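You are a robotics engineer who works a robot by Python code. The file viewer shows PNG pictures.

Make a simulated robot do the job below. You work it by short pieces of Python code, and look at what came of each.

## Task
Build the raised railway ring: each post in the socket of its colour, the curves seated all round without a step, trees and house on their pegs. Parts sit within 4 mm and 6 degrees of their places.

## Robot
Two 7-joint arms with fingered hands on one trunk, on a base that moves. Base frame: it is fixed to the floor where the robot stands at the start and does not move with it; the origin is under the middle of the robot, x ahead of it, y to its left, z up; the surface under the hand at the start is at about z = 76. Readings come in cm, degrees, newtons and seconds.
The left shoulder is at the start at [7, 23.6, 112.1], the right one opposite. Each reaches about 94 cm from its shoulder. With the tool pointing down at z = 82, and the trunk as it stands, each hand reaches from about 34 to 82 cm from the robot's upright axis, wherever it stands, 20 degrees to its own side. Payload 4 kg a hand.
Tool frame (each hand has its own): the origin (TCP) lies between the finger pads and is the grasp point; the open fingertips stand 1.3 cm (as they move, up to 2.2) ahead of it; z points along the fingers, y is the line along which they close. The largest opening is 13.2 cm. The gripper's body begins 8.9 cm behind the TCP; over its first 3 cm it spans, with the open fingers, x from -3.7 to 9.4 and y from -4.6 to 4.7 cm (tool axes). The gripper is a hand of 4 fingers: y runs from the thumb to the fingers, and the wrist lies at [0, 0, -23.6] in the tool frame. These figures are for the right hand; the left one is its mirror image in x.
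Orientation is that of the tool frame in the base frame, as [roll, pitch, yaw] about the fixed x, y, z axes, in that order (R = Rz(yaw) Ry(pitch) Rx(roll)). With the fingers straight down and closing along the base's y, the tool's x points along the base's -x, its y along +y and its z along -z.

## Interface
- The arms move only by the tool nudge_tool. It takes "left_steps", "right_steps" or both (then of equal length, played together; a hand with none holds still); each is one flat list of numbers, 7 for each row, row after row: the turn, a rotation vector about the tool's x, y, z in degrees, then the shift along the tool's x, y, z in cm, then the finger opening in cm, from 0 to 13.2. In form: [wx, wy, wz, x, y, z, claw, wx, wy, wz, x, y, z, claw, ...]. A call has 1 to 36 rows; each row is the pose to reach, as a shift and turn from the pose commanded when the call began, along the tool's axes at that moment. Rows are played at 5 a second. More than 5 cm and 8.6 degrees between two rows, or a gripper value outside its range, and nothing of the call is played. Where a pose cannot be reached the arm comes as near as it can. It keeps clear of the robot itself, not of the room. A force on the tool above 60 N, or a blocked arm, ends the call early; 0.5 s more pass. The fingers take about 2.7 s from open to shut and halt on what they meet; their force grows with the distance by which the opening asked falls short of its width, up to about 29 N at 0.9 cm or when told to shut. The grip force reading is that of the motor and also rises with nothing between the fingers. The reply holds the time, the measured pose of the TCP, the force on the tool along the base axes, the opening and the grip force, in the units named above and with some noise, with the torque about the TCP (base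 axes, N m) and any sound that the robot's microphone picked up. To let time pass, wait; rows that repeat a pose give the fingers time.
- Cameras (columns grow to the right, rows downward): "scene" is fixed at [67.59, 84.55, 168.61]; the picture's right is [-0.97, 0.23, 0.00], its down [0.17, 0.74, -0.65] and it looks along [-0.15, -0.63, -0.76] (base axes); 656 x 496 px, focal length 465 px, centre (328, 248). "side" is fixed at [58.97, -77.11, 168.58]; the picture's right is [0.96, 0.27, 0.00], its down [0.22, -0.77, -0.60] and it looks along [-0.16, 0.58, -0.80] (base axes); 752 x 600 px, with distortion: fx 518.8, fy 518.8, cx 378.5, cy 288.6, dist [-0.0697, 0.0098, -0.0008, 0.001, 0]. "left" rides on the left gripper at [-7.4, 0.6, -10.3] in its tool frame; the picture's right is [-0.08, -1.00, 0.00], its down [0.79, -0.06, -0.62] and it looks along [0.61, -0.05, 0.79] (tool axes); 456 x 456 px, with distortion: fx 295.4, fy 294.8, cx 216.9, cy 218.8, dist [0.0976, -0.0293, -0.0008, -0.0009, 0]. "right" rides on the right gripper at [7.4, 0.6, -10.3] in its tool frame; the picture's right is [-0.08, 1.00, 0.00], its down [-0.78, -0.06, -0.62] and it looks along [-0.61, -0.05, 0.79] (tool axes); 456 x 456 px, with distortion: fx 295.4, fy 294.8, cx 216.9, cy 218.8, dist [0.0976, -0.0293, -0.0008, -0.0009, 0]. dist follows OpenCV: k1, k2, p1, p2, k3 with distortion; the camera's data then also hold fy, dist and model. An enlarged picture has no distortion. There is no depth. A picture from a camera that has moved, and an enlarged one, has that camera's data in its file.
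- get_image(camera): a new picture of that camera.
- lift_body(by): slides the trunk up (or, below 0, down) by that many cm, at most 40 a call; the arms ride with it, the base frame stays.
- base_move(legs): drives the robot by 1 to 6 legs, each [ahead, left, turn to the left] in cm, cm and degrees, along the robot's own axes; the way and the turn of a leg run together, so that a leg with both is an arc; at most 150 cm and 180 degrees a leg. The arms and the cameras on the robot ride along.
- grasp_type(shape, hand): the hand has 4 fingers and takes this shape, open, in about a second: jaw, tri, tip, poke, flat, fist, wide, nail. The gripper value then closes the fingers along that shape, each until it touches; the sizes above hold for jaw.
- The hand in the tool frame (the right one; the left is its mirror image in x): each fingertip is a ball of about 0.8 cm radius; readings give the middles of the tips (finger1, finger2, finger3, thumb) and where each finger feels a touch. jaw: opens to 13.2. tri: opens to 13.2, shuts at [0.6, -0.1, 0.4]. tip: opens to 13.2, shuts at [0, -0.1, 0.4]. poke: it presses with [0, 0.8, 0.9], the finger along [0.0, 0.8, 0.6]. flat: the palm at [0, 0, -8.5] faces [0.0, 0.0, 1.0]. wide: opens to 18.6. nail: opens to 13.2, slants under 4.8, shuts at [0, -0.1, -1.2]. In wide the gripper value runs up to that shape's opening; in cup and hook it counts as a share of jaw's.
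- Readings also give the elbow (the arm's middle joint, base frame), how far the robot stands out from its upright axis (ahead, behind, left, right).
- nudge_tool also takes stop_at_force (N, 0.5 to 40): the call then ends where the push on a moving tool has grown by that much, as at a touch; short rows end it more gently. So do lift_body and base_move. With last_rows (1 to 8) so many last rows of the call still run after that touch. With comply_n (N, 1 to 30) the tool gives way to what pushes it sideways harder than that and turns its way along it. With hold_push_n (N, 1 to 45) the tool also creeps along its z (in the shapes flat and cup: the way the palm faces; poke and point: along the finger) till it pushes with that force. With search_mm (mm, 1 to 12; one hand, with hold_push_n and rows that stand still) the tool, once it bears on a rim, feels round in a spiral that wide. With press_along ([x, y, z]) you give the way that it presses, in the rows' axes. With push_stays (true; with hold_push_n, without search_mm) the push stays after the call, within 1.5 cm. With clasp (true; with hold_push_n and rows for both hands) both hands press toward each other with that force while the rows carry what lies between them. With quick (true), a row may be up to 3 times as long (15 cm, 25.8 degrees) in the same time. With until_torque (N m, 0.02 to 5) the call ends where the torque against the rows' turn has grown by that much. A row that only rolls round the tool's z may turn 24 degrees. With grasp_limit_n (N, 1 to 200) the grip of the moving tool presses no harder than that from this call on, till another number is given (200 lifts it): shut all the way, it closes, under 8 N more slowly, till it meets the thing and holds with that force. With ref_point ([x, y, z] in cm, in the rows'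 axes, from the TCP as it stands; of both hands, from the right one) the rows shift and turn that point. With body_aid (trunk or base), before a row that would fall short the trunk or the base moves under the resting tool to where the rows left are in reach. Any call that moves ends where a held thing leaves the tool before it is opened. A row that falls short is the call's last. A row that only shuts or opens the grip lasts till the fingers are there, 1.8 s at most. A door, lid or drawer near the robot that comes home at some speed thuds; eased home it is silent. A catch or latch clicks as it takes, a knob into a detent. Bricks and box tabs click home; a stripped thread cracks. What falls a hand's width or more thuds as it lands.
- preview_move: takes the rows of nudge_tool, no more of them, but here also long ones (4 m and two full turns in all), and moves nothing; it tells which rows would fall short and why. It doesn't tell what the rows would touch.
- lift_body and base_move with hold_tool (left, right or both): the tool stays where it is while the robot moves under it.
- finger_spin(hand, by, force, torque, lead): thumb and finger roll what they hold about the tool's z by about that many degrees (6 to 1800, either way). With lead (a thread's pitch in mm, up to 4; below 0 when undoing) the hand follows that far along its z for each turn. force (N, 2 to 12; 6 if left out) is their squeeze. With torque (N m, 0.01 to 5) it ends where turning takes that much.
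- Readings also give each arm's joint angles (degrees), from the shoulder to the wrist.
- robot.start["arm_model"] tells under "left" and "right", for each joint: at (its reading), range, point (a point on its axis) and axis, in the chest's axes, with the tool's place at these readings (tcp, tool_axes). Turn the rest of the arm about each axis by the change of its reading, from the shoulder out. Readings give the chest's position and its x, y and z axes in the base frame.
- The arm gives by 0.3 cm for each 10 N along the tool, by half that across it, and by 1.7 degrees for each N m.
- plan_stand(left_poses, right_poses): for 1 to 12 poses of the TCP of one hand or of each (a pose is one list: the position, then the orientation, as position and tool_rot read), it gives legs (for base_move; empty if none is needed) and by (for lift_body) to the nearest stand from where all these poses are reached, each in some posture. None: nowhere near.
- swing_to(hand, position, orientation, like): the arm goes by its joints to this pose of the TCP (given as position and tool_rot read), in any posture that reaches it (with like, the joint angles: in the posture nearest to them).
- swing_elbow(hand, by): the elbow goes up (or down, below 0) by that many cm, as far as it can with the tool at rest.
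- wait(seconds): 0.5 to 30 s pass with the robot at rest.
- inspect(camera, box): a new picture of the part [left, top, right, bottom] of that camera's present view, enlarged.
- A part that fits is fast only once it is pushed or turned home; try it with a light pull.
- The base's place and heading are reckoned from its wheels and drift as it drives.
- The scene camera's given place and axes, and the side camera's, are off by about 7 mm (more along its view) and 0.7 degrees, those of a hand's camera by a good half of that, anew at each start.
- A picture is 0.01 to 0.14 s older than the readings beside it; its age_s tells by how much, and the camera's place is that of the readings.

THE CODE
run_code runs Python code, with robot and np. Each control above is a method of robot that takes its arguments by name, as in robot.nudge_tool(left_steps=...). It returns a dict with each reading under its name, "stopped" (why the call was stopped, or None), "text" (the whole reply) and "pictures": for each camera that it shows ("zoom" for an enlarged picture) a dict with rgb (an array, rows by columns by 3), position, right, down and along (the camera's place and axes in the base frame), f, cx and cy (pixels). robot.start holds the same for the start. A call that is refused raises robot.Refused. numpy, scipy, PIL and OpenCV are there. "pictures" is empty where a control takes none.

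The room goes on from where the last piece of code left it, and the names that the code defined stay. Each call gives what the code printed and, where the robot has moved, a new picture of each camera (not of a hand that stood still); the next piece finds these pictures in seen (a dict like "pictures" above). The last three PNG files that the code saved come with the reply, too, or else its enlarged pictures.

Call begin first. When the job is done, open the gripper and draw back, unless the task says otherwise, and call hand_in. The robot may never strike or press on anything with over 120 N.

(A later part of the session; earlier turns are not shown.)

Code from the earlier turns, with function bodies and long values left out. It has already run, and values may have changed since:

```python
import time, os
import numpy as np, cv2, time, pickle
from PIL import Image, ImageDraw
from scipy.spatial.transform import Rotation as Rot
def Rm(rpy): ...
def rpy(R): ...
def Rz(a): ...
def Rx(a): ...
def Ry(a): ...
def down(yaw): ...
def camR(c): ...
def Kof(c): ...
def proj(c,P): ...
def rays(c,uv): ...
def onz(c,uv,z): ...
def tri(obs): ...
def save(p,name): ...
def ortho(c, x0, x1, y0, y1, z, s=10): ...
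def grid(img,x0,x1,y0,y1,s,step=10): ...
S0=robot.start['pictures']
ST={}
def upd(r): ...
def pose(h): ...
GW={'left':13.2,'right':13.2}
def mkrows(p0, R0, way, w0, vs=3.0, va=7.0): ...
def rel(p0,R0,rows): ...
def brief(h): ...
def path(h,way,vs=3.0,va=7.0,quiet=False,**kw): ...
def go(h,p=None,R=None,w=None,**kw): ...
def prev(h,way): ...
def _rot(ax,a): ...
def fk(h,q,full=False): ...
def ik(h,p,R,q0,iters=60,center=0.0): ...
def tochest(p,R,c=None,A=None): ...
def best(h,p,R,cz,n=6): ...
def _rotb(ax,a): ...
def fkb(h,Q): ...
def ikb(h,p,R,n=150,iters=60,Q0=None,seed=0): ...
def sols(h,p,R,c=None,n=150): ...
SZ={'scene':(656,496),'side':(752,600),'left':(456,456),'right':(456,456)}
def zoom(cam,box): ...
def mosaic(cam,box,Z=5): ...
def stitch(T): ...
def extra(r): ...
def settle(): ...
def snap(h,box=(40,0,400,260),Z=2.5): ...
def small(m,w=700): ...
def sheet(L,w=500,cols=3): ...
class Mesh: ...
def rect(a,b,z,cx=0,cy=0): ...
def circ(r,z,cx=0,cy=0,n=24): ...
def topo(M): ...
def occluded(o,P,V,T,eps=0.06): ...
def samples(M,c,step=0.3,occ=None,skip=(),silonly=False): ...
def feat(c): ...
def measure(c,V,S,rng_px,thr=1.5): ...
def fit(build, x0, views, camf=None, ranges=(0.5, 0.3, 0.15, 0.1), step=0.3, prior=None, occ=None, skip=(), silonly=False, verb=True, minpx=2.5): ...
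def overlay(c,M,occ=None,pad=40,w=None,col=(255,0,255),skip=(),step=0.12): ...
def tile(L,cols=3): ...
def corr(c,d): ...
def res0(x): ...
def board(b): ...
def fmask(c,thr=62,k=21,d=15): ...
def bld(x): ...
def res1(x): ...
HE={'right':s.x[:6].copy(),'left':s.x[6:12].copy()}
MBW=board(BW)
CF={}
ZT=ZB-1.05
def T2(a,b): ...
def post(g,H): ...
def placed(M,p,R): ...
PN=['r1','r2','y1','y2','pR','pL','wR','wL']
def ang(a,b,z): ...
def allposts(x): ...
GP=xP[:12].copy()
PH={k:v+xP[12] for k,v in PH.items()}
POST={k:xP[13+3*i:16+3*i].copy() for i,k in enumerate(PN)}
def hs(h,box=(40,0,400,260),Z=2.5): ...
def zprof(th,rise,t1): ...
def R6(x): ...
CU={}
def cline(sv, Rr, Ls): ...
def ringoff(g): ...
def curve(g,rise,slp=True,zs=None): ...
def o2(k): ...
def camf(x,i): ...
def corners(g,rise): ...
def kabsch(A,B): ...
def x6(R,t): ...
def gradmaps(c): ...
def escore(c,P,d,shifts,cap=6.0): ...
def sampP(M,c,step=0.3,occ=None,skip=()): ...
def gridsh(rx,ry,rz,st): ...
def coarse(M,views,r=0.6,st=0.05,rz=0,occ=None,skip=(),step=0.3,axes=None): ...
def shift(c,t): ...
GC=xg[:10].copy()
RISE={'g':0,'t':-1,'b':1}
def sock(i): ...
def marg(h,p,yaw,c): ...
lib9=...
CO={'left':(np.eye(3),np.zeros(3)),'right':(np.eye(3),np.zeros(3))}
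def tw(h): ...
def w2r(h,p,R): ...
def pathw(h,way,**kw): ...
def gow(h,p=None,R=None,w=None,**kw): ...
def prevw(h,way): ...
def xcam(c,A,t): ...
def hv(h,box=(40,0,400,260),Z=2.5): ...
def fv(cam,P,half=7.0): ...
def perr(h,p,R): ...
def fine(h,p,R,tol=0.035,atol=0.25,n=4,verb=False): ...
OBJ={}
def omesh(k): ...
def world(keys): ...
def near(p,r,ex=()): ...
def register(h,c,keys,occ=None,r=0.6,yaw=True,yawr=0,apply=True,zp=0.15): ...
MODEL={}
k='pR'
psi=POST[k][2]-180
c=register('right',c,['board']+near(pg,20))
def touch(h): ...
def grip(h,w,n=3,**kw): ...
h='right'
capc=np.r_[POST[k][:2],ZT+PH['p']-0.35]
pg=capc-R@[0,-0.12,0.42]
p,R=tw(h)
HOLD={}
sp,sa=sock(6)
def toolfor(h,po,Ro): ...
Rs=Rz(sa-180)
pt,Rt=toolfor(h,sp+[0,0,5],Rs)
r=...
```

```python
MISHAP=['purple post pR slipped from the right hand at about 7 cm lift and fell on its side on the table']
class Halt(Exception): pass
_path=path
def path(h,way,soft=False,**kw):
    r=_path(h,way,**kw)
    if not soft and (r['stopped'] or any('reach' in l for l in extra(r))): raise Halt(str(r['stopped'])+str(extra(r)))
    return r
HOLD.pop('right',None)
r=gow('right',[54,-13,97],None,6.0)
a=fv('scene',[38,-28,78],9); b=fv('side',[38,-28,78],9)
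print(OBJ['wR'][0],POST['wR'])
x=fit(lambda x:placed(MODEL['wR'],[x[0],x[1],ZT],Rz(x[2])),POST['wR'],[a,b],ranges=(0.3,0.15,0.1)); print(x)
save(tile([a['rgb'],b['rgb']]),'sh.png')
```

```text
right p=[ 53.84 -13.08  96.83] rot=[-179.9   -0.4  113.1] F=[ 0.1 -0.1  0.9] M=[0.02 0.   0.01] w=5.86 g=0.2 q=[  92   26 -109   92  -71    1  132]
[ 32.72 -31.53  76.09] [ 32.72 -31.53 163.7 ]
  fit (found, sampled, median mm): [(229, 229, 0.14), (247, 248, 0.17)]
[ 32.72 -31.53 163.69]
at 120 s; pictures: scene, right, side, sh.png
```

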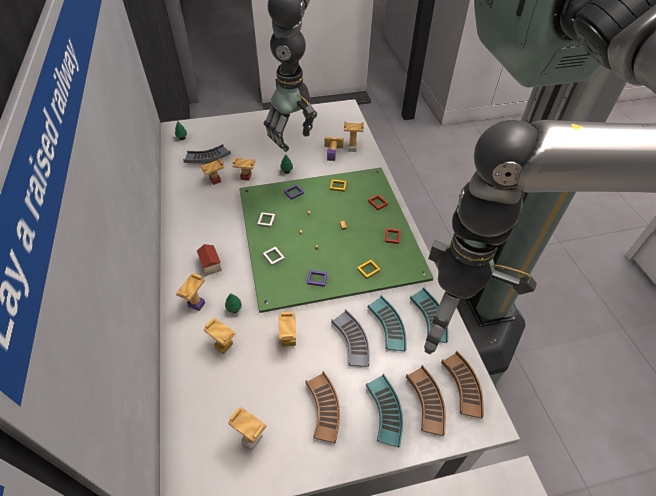

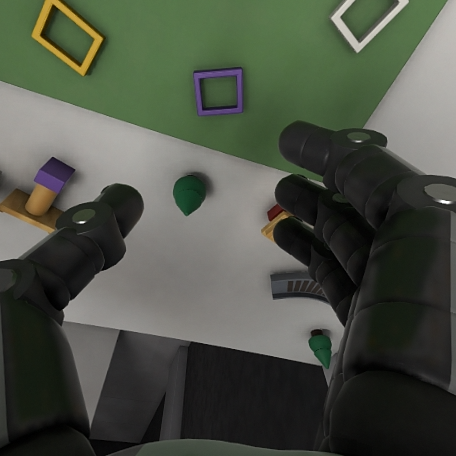

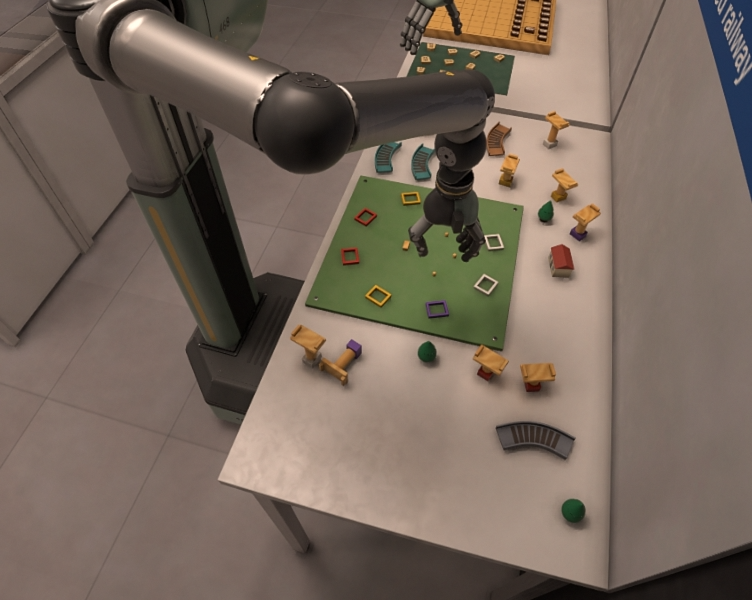

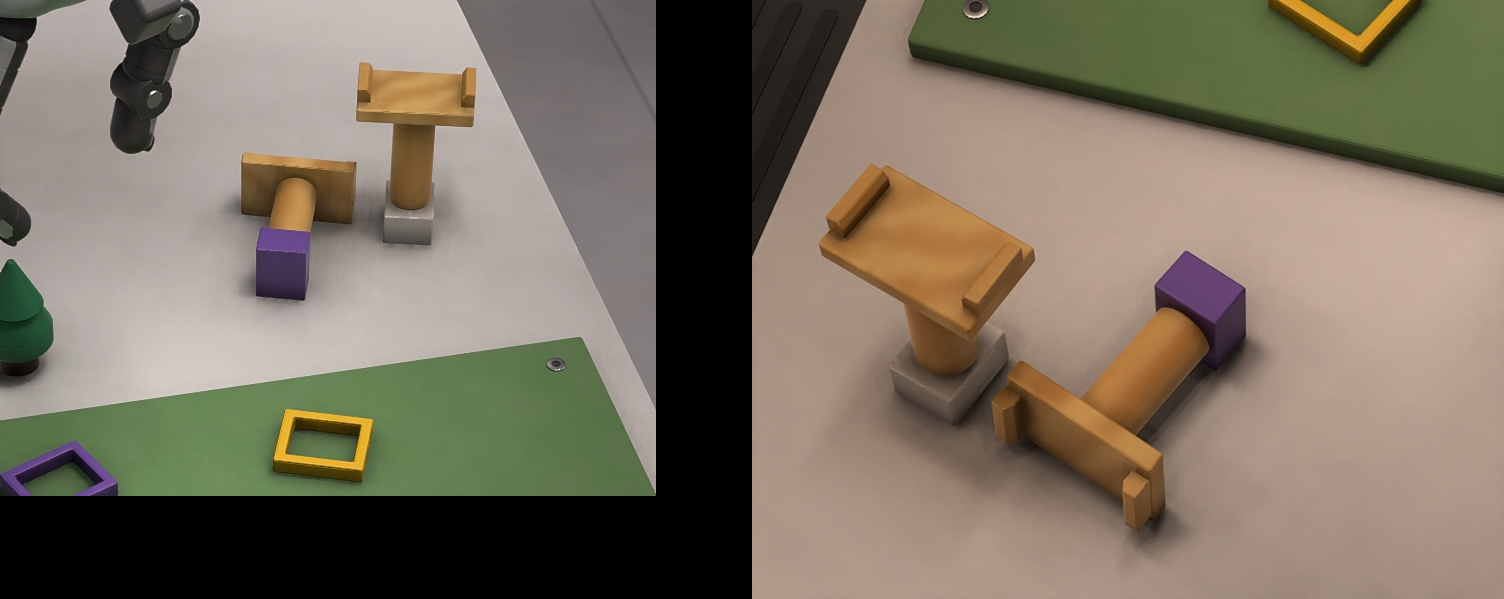

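```python
fs=sorted(os.listdir('pics')); print(len(fs),[f for f in fs if 'right' in f][-6:])
for shp in('tri','tip','jaw'):
    r=upd(robot.grasp_type(shape=shp,hand='right')); GW['right']=ST['right_width']
    for w in(8,6,3.6,2.2):
        grip('right',w); print(shp,w,ST['right_width'],ST['right_fingertips'])
        if w==6: globals()['im_'+shp]=robot.get_image(camera='right')['pictures']['right']['rgb']
grip('right',6)
save(tile([im_tri,im_tip,im_jaw]),'sh.png')
```

```text
456 ['250_right.json', '250_right.png', '276_right.json', '276_right.png', '280_right.json', '280_right.png']
tri 8 7.98 [[2.35, 4.78, 0.45], [0.01, 4.85, 0.5], [-2.33, 10.27, -1.19], [-0.06, -4.99, 0.44]]
tri 6 5.97 [[2.29, 3.7, 0.51], [-0.01, 3.75, 0.46], [-2.3, 10.25, -1.2], [0.0, -3.92, 0.35]]
tri 3.6 3.46 [[2.35, 2.5, 0.4], [-0.02, 2.5, 0.51], [-2.25, 10.31, -1.26], [-0.03, -2.76, 0.42]]
tri 2.2 2.32 [[2.26, 1.97, 0.52], [-0.05, 1.82, 0.51], [-2.3, 10.16, -0.97], [-0.01, -2.1, 0.32]]
tip 8 8.05 [[2.31, 10.18, -1.26], [-0.09, 4.75, 0.5], [-2.29, 9.95, -1.03], [-0.01, -5.04, 0.4]]
tip 6 6.0 [[2.31, 10.09, -1.1], [-0.02, 3.77, 0.44], [-2.37, 9.82, -0.81], [-0.01, -3.98, 0.38]]
tip 3.6 3.67 [[2.34, 10.04, -0.91], [0.04, 2.61, 0.44], [-2.32, 10.21, -1.14], [0.02, -2.79, 0.33]]
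tip 2.2 2.25 [[2.23, 10.19, -1.2], [0.01, 1.94, 0.56], [-2.3, 10.06, -1.13], [0.0, -2.11, 0.37]]
jaw 8 7.98 [[2.33, 4.81, 0.55], [0.0, 4.85, 0.46], [-2.24, 4.78, 0.51], [-0.09, -4.95, 0.37]]
jaw 6 6.03 [[2.31, 3.82, 0.48], [-0.04, 3.83, 0.5], [-2.26, 3.78, 0.52], [-0.05, -4.01, 0.42]]
jaw 3.6 3.49 [[2.31, 2.64, 0.6], [0.0, 2.7, 0.58], [-2.25, 2.65, 0.41], [0.02, -2.72, 0.43]]
jaw 2.2 2.27 [[2.31, 1.91, 0.49], [-0.02, 1.89, 0.45], [-2.33, 2.03, 0.48], [-0.02, -2.01, 0.37]]
at 147 s; pictures: scene, side, sh.png
```

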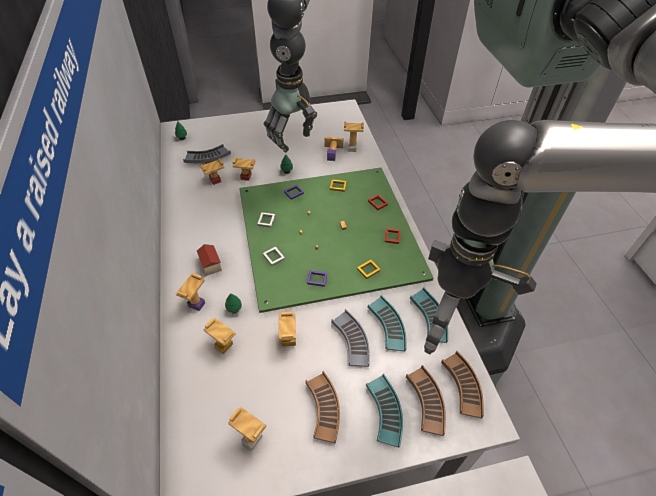

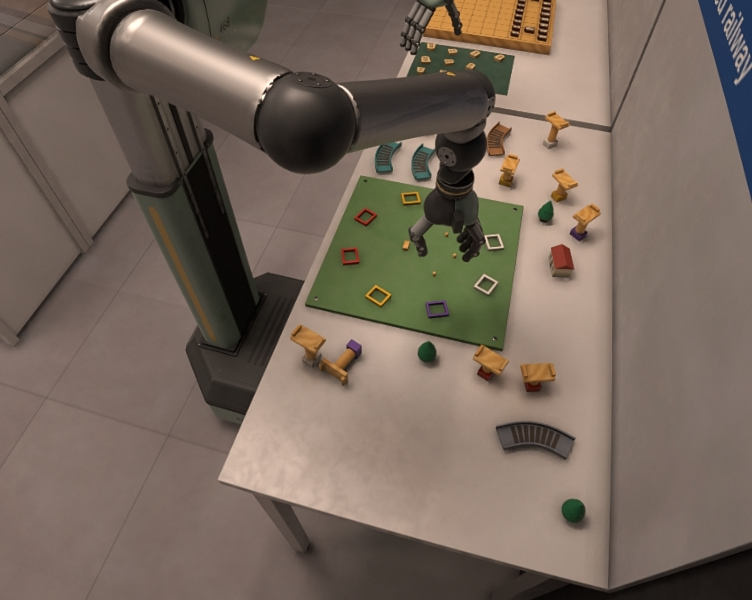

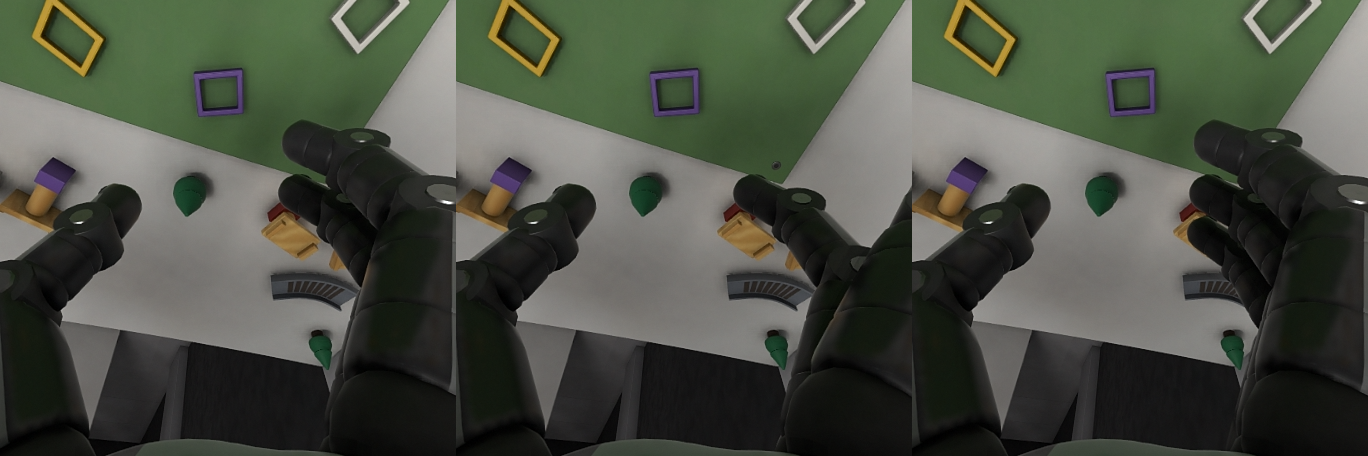

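```python
import json
j=json.load(open('pics/250_right.json')); print(j)
cg={k:(np.array(v) if isinstance(v,list) else v) for k,v in j.items()}; cg['rgb']=np.array(Image.open('pics/250_right.png').convert('RGB'))
cg=corr(cg,HE['right']); pT,RT=np.array([40.96,-24.72,83.29]),Rm([-179.9,-0.4,161.4])
ct=xcam(cg,RT.T,-RT.T@pT); print(ct['position'])
def fitheld(views,k,t0,A0,ranges=(0.25,0.15,0.1,0.07),pri=None,occ=None,verb=False,skip=()):
    b=lambda x:placed(MODEL[k],t0+x[:3],Rot.from_rotvec(np.radians(x[3:])).as_matrix()@A0)
    x=fit(b,np.zeros(6),views,ranges=ranges,prior=pri,verb=verb,occ=occ,step=0.2,skip=skip)
    return t0+x[:3],Rot.from_rotvec(np.radians(x[3:])).as_matrix()@A0,x
t0=RT.T@(OBJ['pR'][0]-CO['right'][1]*0-pT); A0=RT.T@OBJ['pR'][1]
t1,A1,x=fitheld([ct],'pR',t0,A0,verb=True); print(t0,t1,x,'cap centre in tool',t1+A1@[0,0,PH['p']-0.35])
def balls(im,c,tips,k,off,col=(0,255,255)):
    for t in tips:
        t=np.array(t); d=t-c['position']; D=np.linalg.norm(d); d/=D; u=np.cross(d,[0,0,1.]); u/=np.linalg.norm(u); v=np.cross(d,u)
        a=np.linspace(0,2*np.pi,40)[:,None]; uv=(proj(c,t+0.8*(np.cos(a)*u+np.sin(a)*v))-off)*k
        for q in uv: cv2.circle(im,(int(q[0]),int(q[1])),1,col,-1)
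    return im
im=cv2.resize((255*(cg['rgb'][90:300,90:340]/255.)**0.55).astype(np.uint8),None,fx=3,fy=3,interpolation=cv2.INTER_CUBIC)
im=balls(im,ct,[[2.3,2.38,0.49],[-0.02,2.4,0.46],[-2.31,2.33,0.58],[-0.05,-2.44,0.28]],3,np.array([90,90]))
c=hv('right',box=(80,100,360,280),Z=2); p,R=c['toolw']; c2=xcam(c,R.T,-R.T@p)
im2=balls((255*(c['rgb']/255.)**0.55).astype(np.uint8),c2,ST['right_fingertips'],1,np.zeros(2))
save(tile([im,im2]),'sh.png')
```

```text
{'position': [34.32, -21.86, 93.6], 'right': [0.3902, 0.9208, -0.0002], 'down': [0.7298, -0.3091, 0.6099], 'along': [0.5614, -0.2381, -0.7925], 'f': 295.4, 'cx': 216.9, 'cy': 218.8, 'fy': 294.8, 'dist': [0.0976, -0.0293, -0.0008, -0.0009, 0], 'model': 'radial', 'age_s': 0.099}
[  7.15   0.87 -10.2 ]
  fit (found, sampled, median mm): [(262, 262, 0.14)]
[-0.11 -0.13  7.2 ] [-0.08 -0.15  7.17] [ 0.03 -0.02 -0.03  1.01 -0.26  0.04] cap centre in tool [ 0.   -0.04  0.16]
at 147 s; pictures: scene, side, sh.png
```

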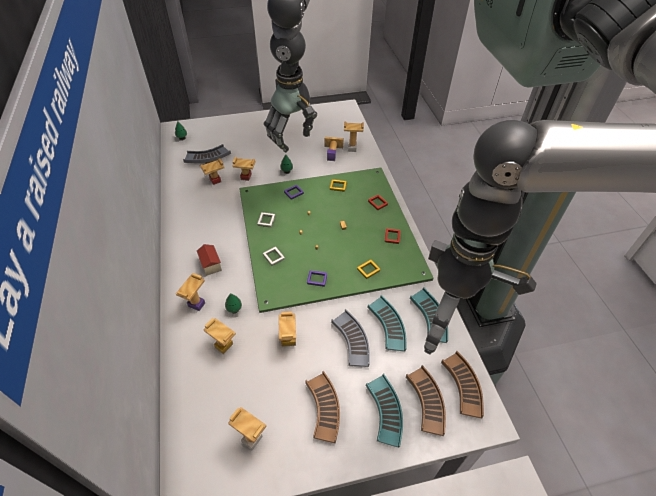

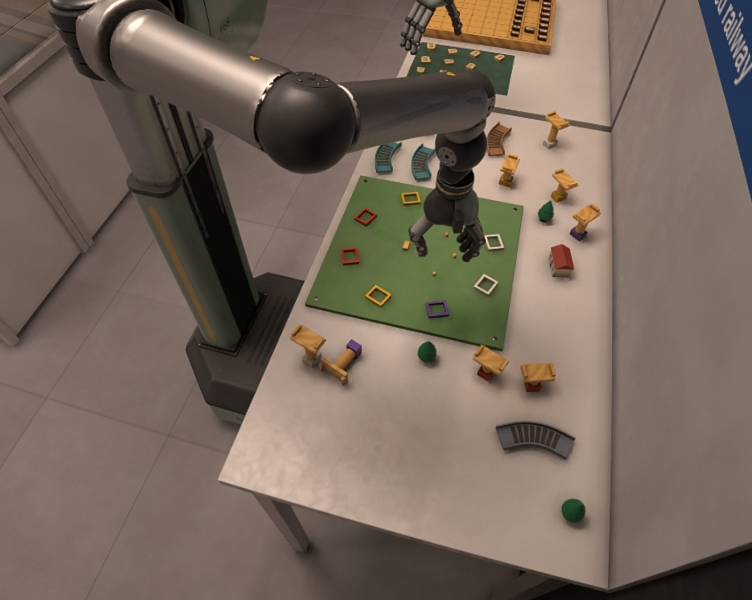

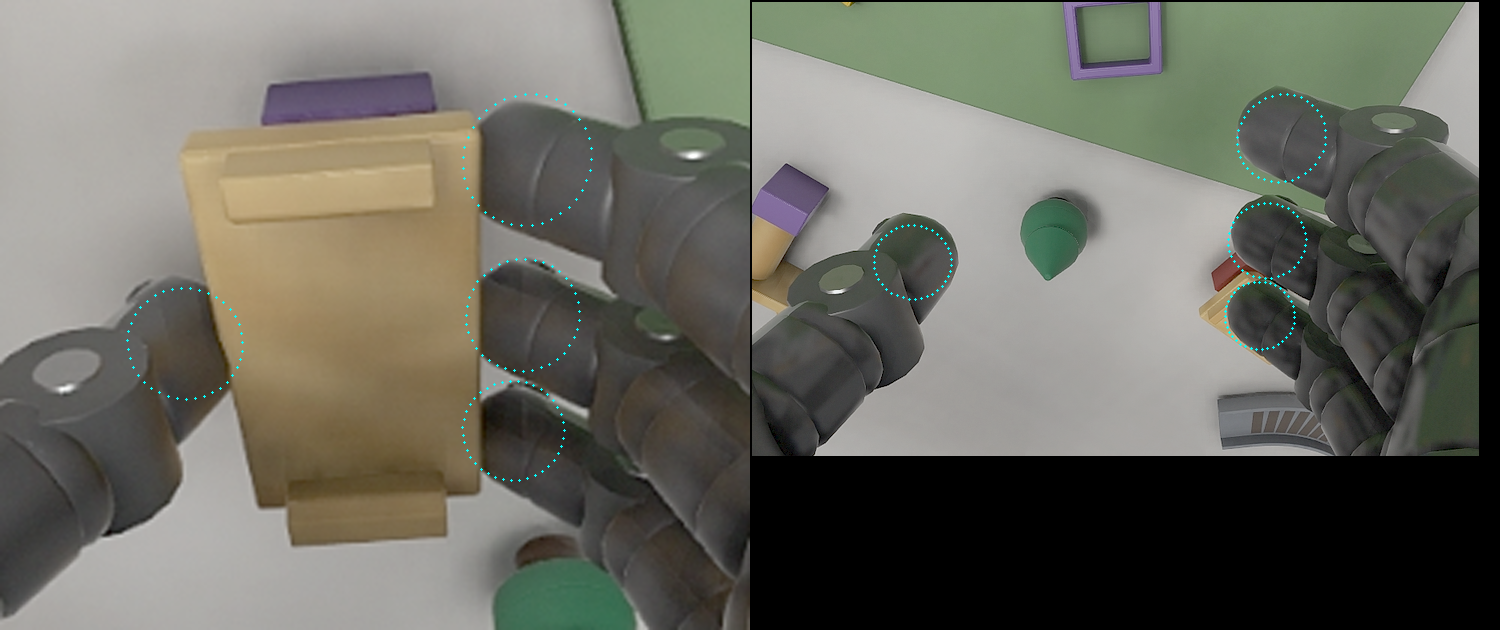

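```python
h='right'
p0,R0=pose(h)
print('open loop')
for i in range(8):
    r=upd(robot.nudge_tool(right_steps=[0,0,0,0,0,0.4,6.0])); p,R=pose(h); print(R0.T@(p-p0)-[0,0,0.4*(i+1)],np.degrees(Rot.from_matrix(R0.T@R).as_rotvec()))
print('with lateral steps')
p0,R0=pose(h); cum=np.zeros(3)
for d in([0.1,0],[0,0],[0,0.1],[0,0],[-0.1,0],[0,-0.1],[0.05,0.05],[0,0]):
    cum+=[d[0],d[1],0.4]
    r=upd(robot.nudge_tool(right_steps=[0,0,0,d[0],d[1],0.4,6.0])); p,R=pose(h); print(d,R0.T@(p-p0)-cum,np.degrees(Rot.from_matrix(R0.T@R).as_rotvec()))
```

```text
open loop
[-0.02  0.   -0.04] [0. 0. 0.]
[ 0.   -0.06 -0.09] [0. 0. 0.]
[-0.17  0.03 -0.14] [0. 0. 0.]
[-0.06  0.06 -0.19] [0. 0. 0.]
[-0.2  -0.03 -0.18] [0. 0. 0.]
[-0.18 -0.07 -0.13] [-0.   0.   0.1]
[ 0.02 -0.05 -0.15] [0. 0. 0.]
[-0.17 -0.03 -0.06] [0. 0. 0.]
with lateral steps
[0.1, 0] [-0.08  0.1  -0.01] [0. 0. 0.]
[0, 0] [-0.04  0.07 -0.04] [0. 0. 0.]
[0, 0.1] [-0.01  0.1   0.03] [0. 0. 0.]
[0, 0] [ 0.14  0.1  -0.03] [0. 0. 0.]
[-0.1, 0] [0.01 0.17 0.11] [0. 0. 0.]
[0, -0.1] [ 0.08 -0.08  0.02] [0. 0. 0.]
[0.05, 0.05] [ 0.16  0.19 -0.09] [-0.   0.   0.1]
[0, 0] [-0.02  0.17 -0.08] [0. 0. 0.]
at 157 s; pictures: scene, right, side
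```

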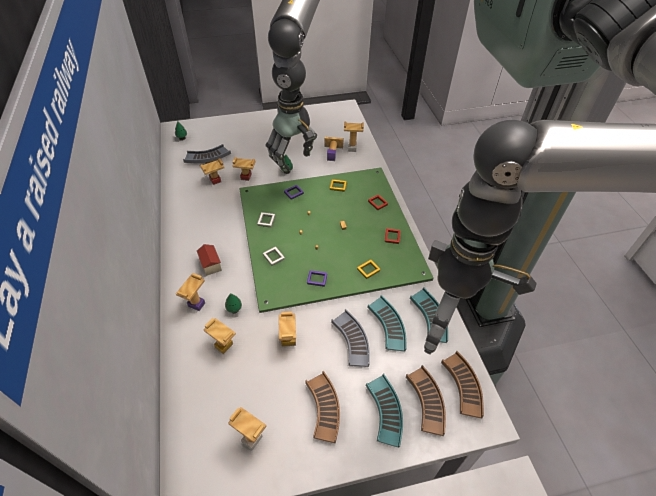

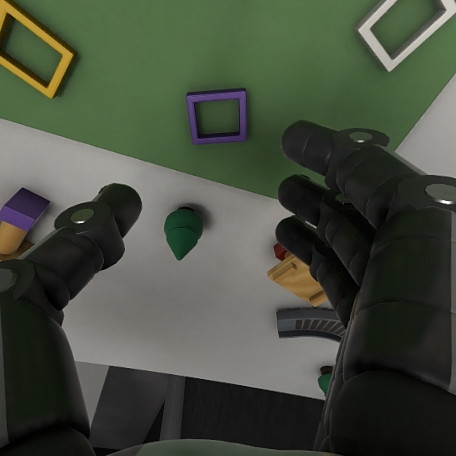

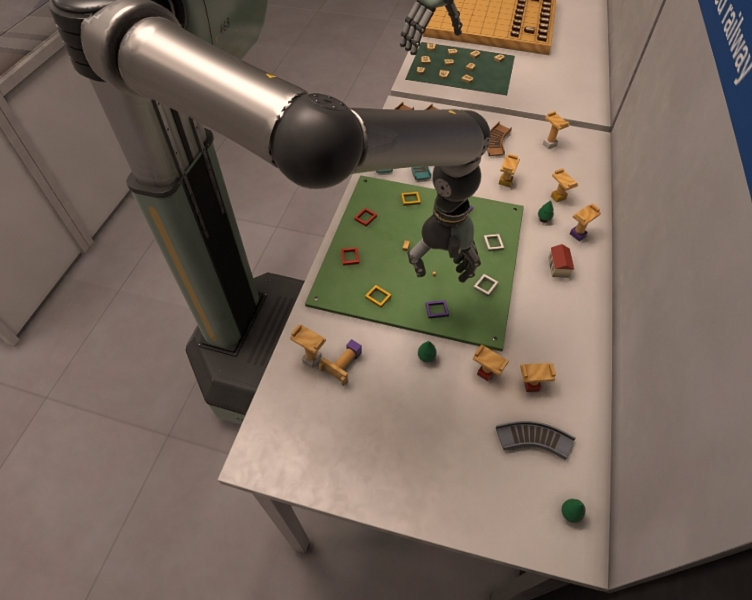

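```python
lib10 = r'''
CMD={}
def resync(h,n=1): CMD[h]=[pose(h)[0],n]
def path(h,way,vs=3.0,va=7.0,quiet=False,soft=False,hold=0,**kw):
    R0=pose(h)[1]; p0=CMD[h][0].copy(); W=[]; Rp=R0
    for p,R,w in way:
        if R is not None and np.degrees(np.linalg.norm(Rot.from_matrix(Rp.T@R).as_rotvec()))<0.3: R=None
        if R is not None: Rp=R
        W.append((p,R,w))
    rows=mkrows(p0,R0,W,GW[h],vs,va); rows+=[rows[-1]]*hold
    while rows:
        ch=rows[:20] if len(rows)>20 and max(np.degrees(np.linalg.norm(Rot.from_matrix(R0.T@q[1]).as_rotvec())) for q in rows[:36])>140 else rows[:36]
        rows=rows[len(ch):]
        r=upd(robot.nudge_tool(**{h+'_steps':rel(p0,R0,ch)},**kw)); GW[h]=ch[-1][2]; ex=extra(r)
        if r['stopped'] or ex: print('  !',r['stopped'] if not ex else ex)
        bad=r['stopped'] or any('reach' in l for l in ex)
        if bad or 'hold_push_n' in kw or 'comply_n' in kw: resync(h,2)
        else:
            n=min(CMD[h][1]+1,5); moved=np.linalg.norm(ch[-1][0]-p0)
            if moved>8: n=min(n,3)
            CMD[h]=[ch[-1][0]+((pose(h)[0]-ch[-1][0])/n if moved>0.12 else 0),n]
        if bad:
            if not quiet or not soft: print(brief(h))
            if not soft: raise Halt(str(ex))
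            return r
        p0,R0=CMD[h][0].copy(),pose(h)[1]
    if not quiet: print(brief(h))
    return r
def fine(h,p,R,tol=(0.1,0.1,0.1),n=10,up=0.25,verb=False,**kw):
    # re-try the same pose (via a small step up) until the reading is within tol along the tool axes
    for i in range(n):
        e,a=perr(h,p,R); et=tw(h)[1].T@e
        if verb: print('   err',et,a)
        if (np.abs(et)<tol).all() and np.linalg.norm(a)<0.5: break
        pathw(h,[(np.asarray(p)+[0,0,up],R,None)],quiet=True,**kw); pathw(h,[(p,R,None)],quiet=True,**kw)
    e,a=perr(h,p,R); return tw(h)[1].T@e,i
def lift(by):
    r=upd(robot.lift_body(by=by)); [resync(h) for h in('left','right')]
    if r['stopped'] or extra(r): print('  !',extra(r))
    return r
def incam(c):
    p,R=c['toolw']; return xcam(c,R.T,-R.T@p)
def fitheld(views,k,t0,A0,ranges=(0.2,0.12,0.08,0.06),pri=None,occ=None,verb=False,skip=(),piv=None):
    piv=np.zeros(3) if piv is None else np.asarray(piv)
    def T(x): Q=Rot.from_rotvec(np.radians(x[3:])).as_matrix(); return piv+Q@(t0-piv)+x[:3],Q@A0
    x=fit(lambda x:placed(MODEL[k],*T(x)),np.zeros(6),views,ranges=ranges,prior=pri,verb=verb,occ=occ,step=0.2,skip=skip)
    return T(x)+(x,)
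def held(h,box=(110,70,330,290),Z=2,r=0.3,verb=True):
    k,t,A=HOLD[h]; c=hv(h,box,Z); ct=incam(c)
    t=t+coarse(placed(MODEL[k],t,A),[ct],r=r)[0]
    t1,A1,x=fitheld([ct],k,t,A,pri=lambda x:np.r_[x[:3]/0.3,x[3:]/3]); HOLD[h]=(k,t1,A1)
    if verb: print('  held',k,'origin',t1,'grip point',t1+A1@GRIP(k),'z axis',np.degrees(np.arcsin(A1[:2,2])),'x axis %.2f'%np.degrees(np.arctan(A1[1,0]/A1[0,0]) if abs(A1[0,0])>.7 else np.arctan(-A1[0,0]/A1[1,0])),fit.info)
    return c
def GRIP(k): return np.array([0,0,PH[k[0]]-0.35]) if k in PN else np.array([0,0,0.65])
def tch(h): return np.array([t if t is not None and len(t)==3 else [np.nan]*3 for t in ST.get(h+'_touch',[])],float).round(2).tolist()
def upd(r):
    for h in('left','right'): ST.pop(h+'_touch',None)
    for k,v in r.items():
        if k!='pictures': ST[k]=v
    return r
'''
open('lib10.py','w').write(lib10); exec(lib10)
for h in('left','right'): resync(h)
h='right'; k='wR'; psi=POST[k][2]-180; R=down(psi); capc=OBJ[k][0]+GRIP(k); pg=capc-R@[0,-0.1,0.42]
print(prevw(h,[(pg+[0,0,12],R),(pg,R)]))
r=pathw(h,[([50,-18,97],None,None),(pg+[0,0,11],R,5.6),(pg+[0,0,3],R,5.6)])
c=hv(h); c=register(h,c,['board','wR'])
r=gow(h,pg,R,vs=0.8,stop_at_force=6)
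print(fine(h,pg,R,tol=(0.15,0.08,0.05),verb=True))
p,R=tw(h); HOLD[h]=(k,R.T@(OBJ[k][0]-p),R.T@OBJ[k][1]); c=held(h)
```

```text
every row is in reach
right p=[ 32.61 -31.6   87.36] rot=[179.9   0.  163.4] F=[-0.1  0.1  0.2] M=[-0.01  0.01 -0.01] w=5.62 g=0.1 q=[  85   66 -125  125  -56  -24   69]
  register right d= [ 0.1  -0.08 -0.09  0.02] score 1.90 [(230, 233, 0.12)]
right p=[ 32.62 -31.41  84.17] rot=[179.9   0.  163.4] F=[0.1 0.  0. ] M=[-0.02  0.04  0.  ] w=5.62 g=0.1 q=[  80   63 -126  121  -52  -26   67]
   err [ 0.01  0.02 -0.32] [-0.1   0.03  0.22]
   err [-0.15  0.1  -0.07] [0.03 0.1  0.22]
   err [-0.07 -0.08 -0.01] [0.06 0.19 0.32]
(array([-0.07, -0.08, -0.01]), 2)
  held wR origin [-0.18 -0.25  8.47] grip point [-0.17 -0.24  0.46] z axis [0.08 0.08] x axis -0.31 [(272, 272, 0.14)]
at 165 s; pictures: scene, right, side, 338_zoom.png, 339_zoom.png, 340_zoom.png
```

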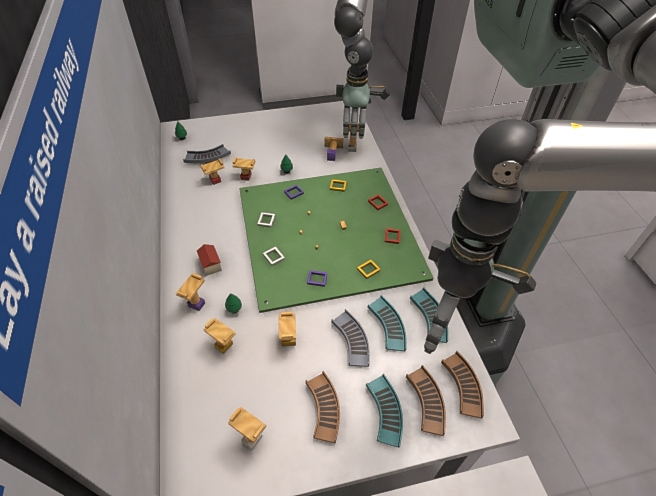

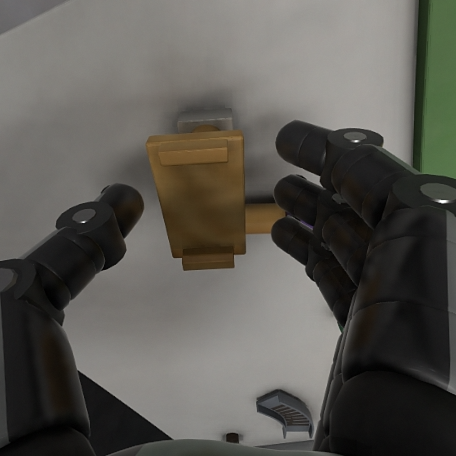

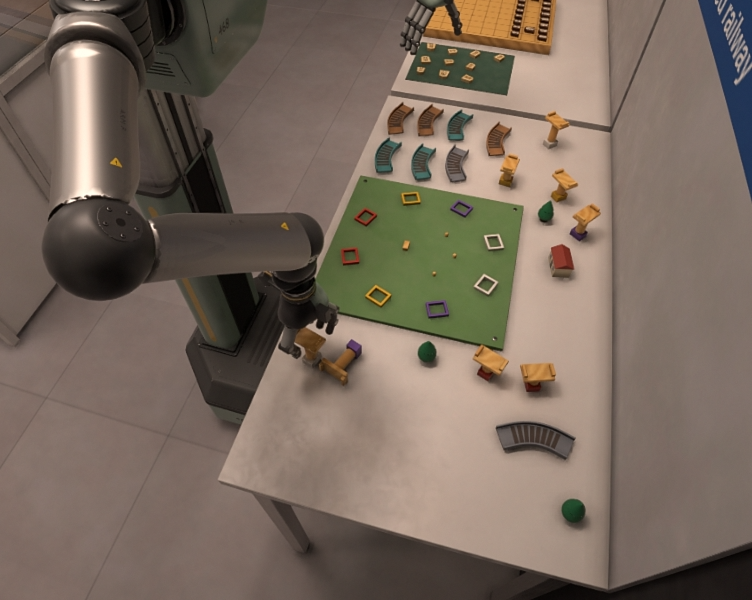

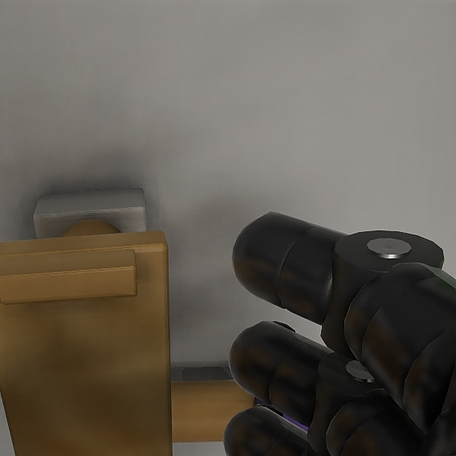

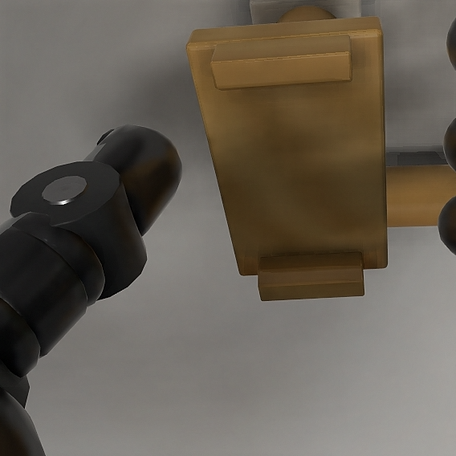

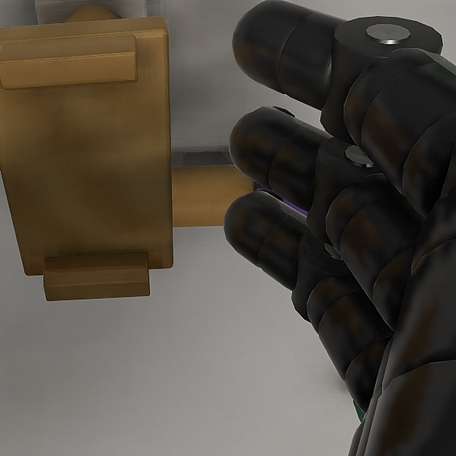

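```python
def held(h,box=(115,75,325,285),Z=None,r=0.3,verb=True):
    k,t,A=HOLD[h]; settle(); c=zoom(h,box); c['tool']=pose(h); fmask(c,thr=45,d=5); gradmaps(c); c=xcam(corr(c,HE[h]),*CO[h]); c['toolw']=tw(h); ct=incam(c)
    t=t+coarse(placed(MODEL[k],t,A),[ct],r=r)[0]
    t1,A1,x=fitheld([ct],k,t,A,pri=lambda x:np.r_[x[:3]/0.3,x[3:]/3]); HOLD[h]=(k,t1,A1)
    if verb: print('  held',k,'origin',t1,'grip point',t1+A1@GRIP(k),'z axis',np.degrees(np.arcsin(A1[:2,2])),'turn %.2f'%np.degrees(np.arctan(A1[1,0]/A1[0,0]) if abs(A1[0,0])>.7 else np.arctan(-A1[0,0]/A1[1,0])),fit.info)
    return c
def hov(h,c,w=400): return overlay(incam(c),placed(MODEL[HOLD[h][0]],*HOLD[h][1:]),w=w,pad=60,step=0.2)
grip(h,4.4); grip(h,0,grasp_limit_n=8); print(brief(h),ST['right_fingertips'],tch(h)); c=held(h)
p,R=tw(h); r=gow(h,p+[0,0,0.5],None,vs=0.25); print(tch(h)); c=held(h)
for i in range(3):
    upd(robot.wait(seconds=1.5)); print(ST['time'],ST['right_width'],ST['right_fingertips'],tch(h)); c=held(h)
save(hov(h,c),'sh.png')
```

```text
right p=[ 32.57 -31.28  84.49] rot=[-180.     0.2  163.3] F=[-0.4  0.1 -0.2] M=[-0.04 -0.01  0.02] w=3.20 g=7.8 q=[  80   63 -125  121  -52  -26   67] [[2.31, 2.48, 0.46], [0.02, 2.3, 0.54], [-2.22, 2.31, 0.62], [0.04, -2.57, 0.4]] [[2.36, 1.68, 0.51], [0.01, 1.7, 0.51], [-2.29, 1.68, 0.48], [-0.01, -1.94, 0.42]]
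  held wR origin [-0.14 -0.19  8.47] grip point [-0.15 -0.11  0.46] z axis [-0.07  0.62] turn 0.53 [(245, 245, 0.14)]
right p=[ 32.57 -31.23  84.99] rot=[179.9   0.3 163.3] F=[ 0.8 -0.9 -0.2] M=[-0.05  0.   -0.03] w=3.15 g=7.7 q=[  81   64 -125  122  -53  -25   68]
[[2.36, 1.71, 0.46], [0.04, 1.72, 0.47], [-2.34, 1.66, 0.63], [-0.02, -1.91, 0.39]]
  held wR origin [ 0.05 -0.26  8.33] grip point [-0.   -0.15  0.33] z axis [-0.4   0.79] turn 0.52 [(243, 243, 0.1)]
171.2 3.15 [[2.31, 2.48, 0.46], [0.02, 2.3, 0.54], [-2.22, 2.31, 0.62], [0.04, -2.57, 0.4]] [[2.41, 1.74, 0.5], [0.05, 1.75, 0.45], [-2.33, 1.77, 0.54], [0.0, -1.89, 0.39]]
  held wR origin [ 0.05 -0.26  8.33] grip point [-0.01 -0.15  0.33] z axis [-0.42  0.8 ] turn 0.50 [(243, 243, 0.1)]
173.2 3.15 [[2.31, 2.48, 0.46], [0.02, 2.3, 0.54], [-2.22, 2.31, 0.62], [0.04, -2.57, 0.4]] [[2.26, 1.7, 0.47], [-0.04, 1.67, 0.52], [-2.31, 1.68, 0.57], [0.04, -1.88, 0.45]]
  held wR origin [ 0.05 -0.26  8.33] grip point [-0.01 -0.15  0.33] z axis [-0.41  0.79] turn 0.51 [(241, 241, 0.1)]
175.2 3.15 [[2.31, 2.48, 0.46], [0.02, 2.3, 0.54], [-2.22, 2.31, 0.62], [0.04, -2.57, 0.4]] [[2.29, 1.7, 0.55], [-0.03, 1.66, 0.42], [-2.28, 1.72, 0.57], [-0.01, -1.93, 0.36]]
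  held wR origin [ 0.05 -0.26  8.33] grip point [-0.01 -0.15  0.33] z axis [-0.42  0.8 ] turn 0.50 [(239, 239, 0.1)]
at 176 s; pictures: scene, right, side, sh.png
```

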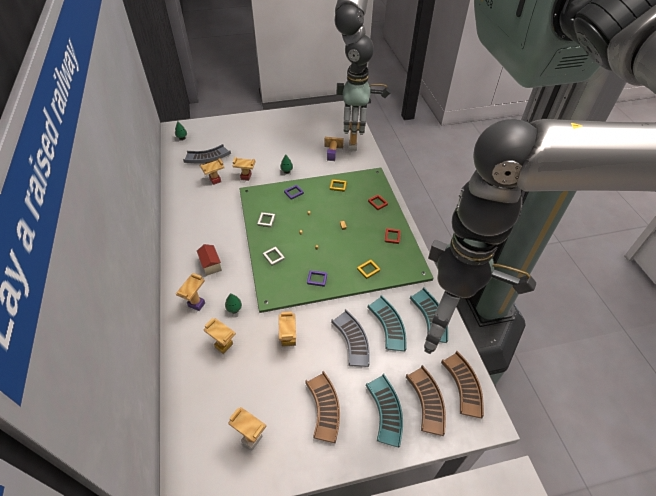

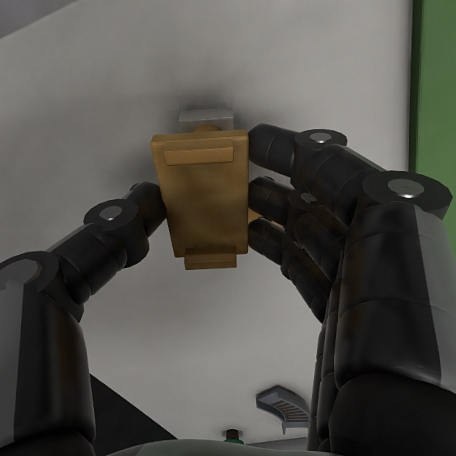

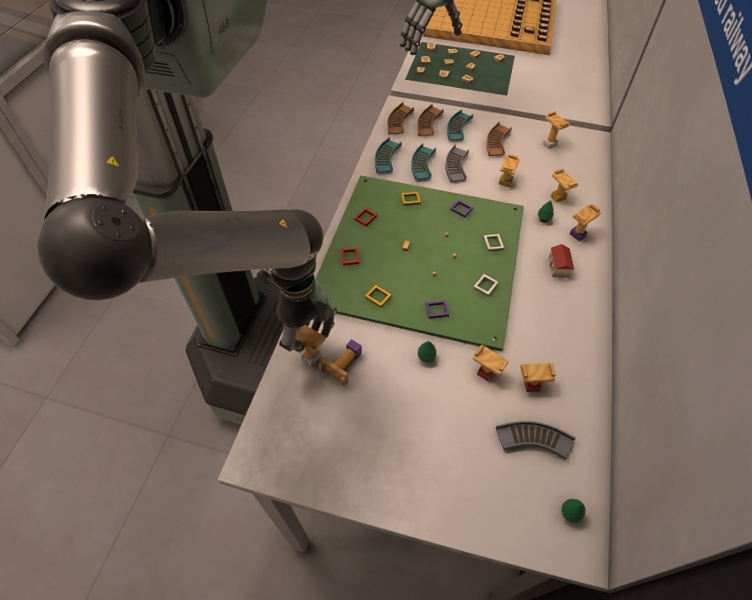

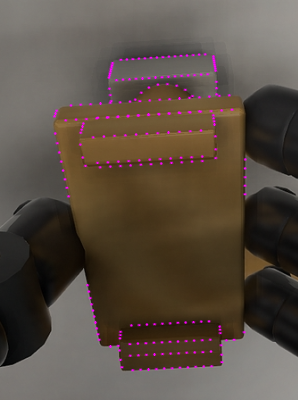

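```python
p,R=tw(h); r=gow(h,p+[0,0,1.5],None,vs=0.5); c=held(h)
r=gow(h,p+[0,0,5.5],None,vs=0.8); c=held(h); print(tch(h))
sp,sa=sock(7); Rs=Rz(sa-180)
pt,Rt=toolfor(h,sp+[0,0,4.5],Rs); print(pt,rpy(Rt))
mid=np.array([40,-17,pt[2]+0.5])
print(prevw(h,[(mid,R),(pt,Rt),(pt-[0,0,5],Rt)]))
r=pathw(h,[([33,-22,pt[2]+0.5],None,None),(mid,None,None)],vs=1.2); c=held(h)
r=pathw(h,[(pt,Rt,None)],vs=1.2); c=held(h); print(tch(h))
save(hov(h,c),'sh.png')
```

```text
right p=[ 32.63 -31.16  86.47] rot=[179.9   0.2 163.3] F=[ 0.1 -0.1 -0.8] M=[ 0.01 -0.02  0.01] w=3.14 g=7.9 q=[  82   65 -124  124  -55  -25   69]
  held wR origin [ 0.08 -0.31  8.42] grip point [ 0.   -0.2   0.41] z axis [-0.52  0.76] turn 0.62 [(238, 238, 0.11)]
right p=[ 32.58 -31.1   90.43] rot=[179.9   0.3 163.3] F=[ 0.4  0.5 -1. ] M=[-0.04 -0.01 -0.01] w=3.17 g=7.6 q=[  87   68 -122  129  -62  -22   73]
  held wR origin [-0.21 -0.5   8.32] grip point [-0.09 -0.28  0.31] z axis [0.91 1.57] turn 0.96 [(233, 234, 0.1)]
[[2.3, 1.73, 0.64], [-0.01, 1.68, 0.48], [-2.29, 1.63, 0.55], [-0.06, -1.86, 0.33]]
[63.73 -3.94 89.97] [178.43  -0.91 159.15]
every row is in reach
right p=[ 39.94 -16.92  90.57] rot=[-179.9    0.2  163.3] F=[-0.7  0.2 -0.1] M=[0.04 0.01 0.01] w=3.23 g=8.1 q=[  85   38 -115  117  -66  -16   94]
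  held wR origin [-0.07 -0.33  8.26] grip point [-0.11 -0.16  0.25] z axis [-0.29  1.16] turn 0.61 [(237, 238, 0.13)]
right p=[63.37 -3.74 90.08] rot=[178.1  -1.  159.4] F=[-1.3  0.9 -0.2] M=[ 0.01 -0.03  0.  ] w=3.23 g=8.2 q=[  83    0 -113   46  -66   12   70]
  held wR origin [-0.04 -0.31  8.24] grip point [-0.07 -0.18  0.23] z axis [-0.21  0.99] turn 0.76 [(238, 238, 0.13)]
[[2.35, 1.66, 0.57], [0.02, 1.66, 0.45], [-2.31, 1.65, 0.46], [0.01, -1.98, 0.38]]
at 190 s; pictures: scene, right, side, sh.png
```

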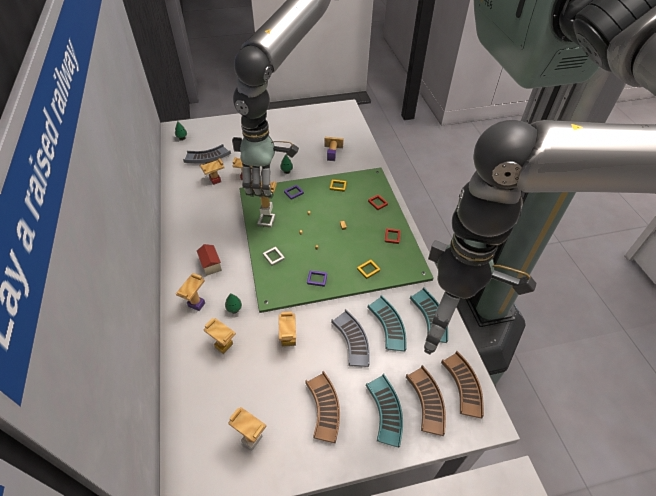

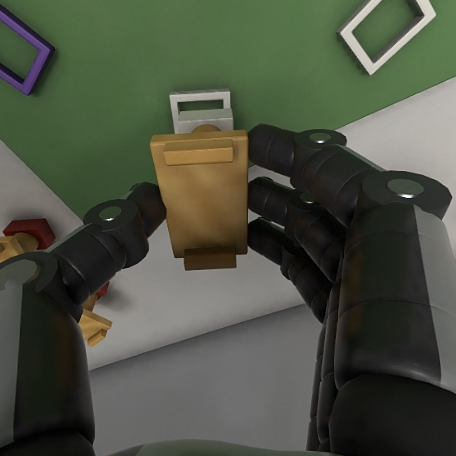

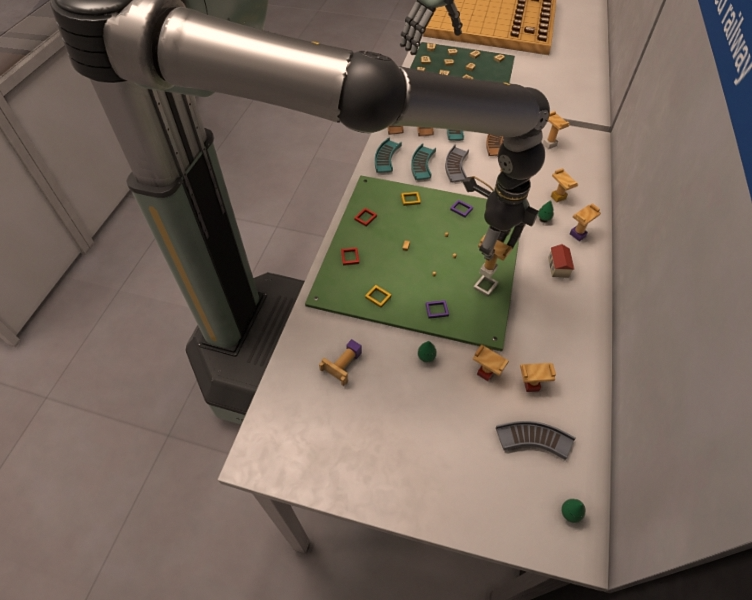

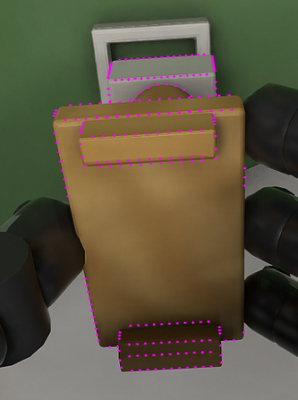

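```python
lib11 = r'''
def prism_x(poly,x0,x1):
    P=np.array(poly,float); return Mesh().loft([np.c_[np.full(len(P),x0),P],np.c_[np.full(len(P),x1),P]])
def tube(a,b,r,n=8):
    a,b=np.asarray(a,float),np.asarray(b,float); d=(b-a)/np.linalg.norm(b-a); u=np.cross(d,[.3,.5,.81]); u/=np.linalg.norm(u); v=np.cross(d,u)
    t=np.arange(n)[:,None]*2*np.pi/n; C=r*(np.cos(t)*u+np.sin(t)*v); return Mesh().loft([a-d*r*.8+C,b+d*r*.8+C])
def handocc(h):
    M=Mesh(); sx=1 if h=='right' else -1
    for i,t in enumerate(np.array(ST[h+'_fingertips'])):
        sg=np.sign(t[1]); k=t+[0,sg*2.6,-2.6]; M.merge(tube(t,k,1.05)); M.merge(tube(k,[t[0],sg*3.5,-9],1.4))
    M.merge(tube([0,0,-13],[0,0,-28],5.8)); M.merge(tube([sx*4,0.5,-14],[sx*8,0.5,-11.5],2.4)); M.merge(tube([-sx*4,0,-15],[-sx*6,0,-15],2.8))
    p,R=tw(h); M=placed(M,p,R)
    for g in('left','right'):
        p,R=tw(g); A,t=CO[g]; e=A@np.array(ST[g+'_elbow'])+t; w=p+R@[0,0,-30]
        M.merge(tube(w,e,6.0)); M.merge(tube(e,A@(np.array(ST['chest position'])+[7,23.6 if g=='left' else -23.6,0])+t,7.5))
        if g!=h: M.merge(tube(p+R@[0,0,-5],w,8))
    return M
def objw(h):
    k,t,A=HOLD[h]; p,R=tw(h); return p+R@t,R@A
def survey(h,keys,r=0.4,box=(60,10,380,290),half=7,show=True,cams=('scene','side'),yawr=0):
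    k=HOLD[h][0]; c=hv(h,box,2.5)
    c=register(h,c,keys,occ=placed(MODEL[k],*objw(h)),r=r,yawr=yawr)
    po,Ro=objw(h); F=[fv(n,po+[0,0,2],half) for n in cams]; st=world(keys); oc=handocc(h).merge(st)
    p1,R1,x=fitheld([c]+F,k,po,Ro,ranges=(0.25,0.15,0.1,0.07),pri=lambda x:np.r_[x[:3]/0.3,x[3:]/3],occ=[st]+[oc]*len(F),piv=po+Ro@GRIP(k))
    p,R=tw(h); HOLD[h]=(k,R.T@(p1-p),R.T@R1); print('  survey',k,'change',x,fit.info,'grip point',HOLD[h][1]+HOLD[h][2]@GRIP(k))
    if show:
        M=placed(MODEL[k],p1,R1); save(tile([overlay(v,M,occ=o,w=400,pad=50,step=0.2) for v,o in zip([c]+F,[st]+[oc]*len(F))]),'sh.png')
    return [c]+F
def oerr(h,pt,Rt):
    po,Ro=objw(h); return Rt.T@(po-pt),np.degrees(Rot.from_matrix(Rt.T@Ro).as_rotvec())
'''
open('lib11.py','w').write(lib11); exec(lib11)
r=gow(h,*toolfor(h,sp+[0,0,1.7],Rs),vs=0.8,stop_at_force=4)
vw=survey(h,['board']); print(oerr(h,sp,Rs))
```

```text
right p=[63.51 -3.81 87.14] rot=[179.2   0.  158.9] F=[-1.   0.5 -1.7] M=[0.01 0.01 0.02] w=3.23 g=7.6 q=[  80   -3 -115   40  -64   11   69]
  register right d= [-0.05  0.2  -0.05 -0.07] score 2.23 [(158, 160, 0.12)]
  survey wR change [-0.02 -0.13 -0.17 -0.13 -0.1   0.03] [(189, 189, 0.12), (189, 189, 0.24), (269, 272, 0.15)] grip point [-0.1  -0.31  0.4 ]
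(array([ 0.28, -0.17,  1.56]), array([0.27, 0.03, 0.02]))
at 192 s; pictures: scene, right, side, sh.png
```

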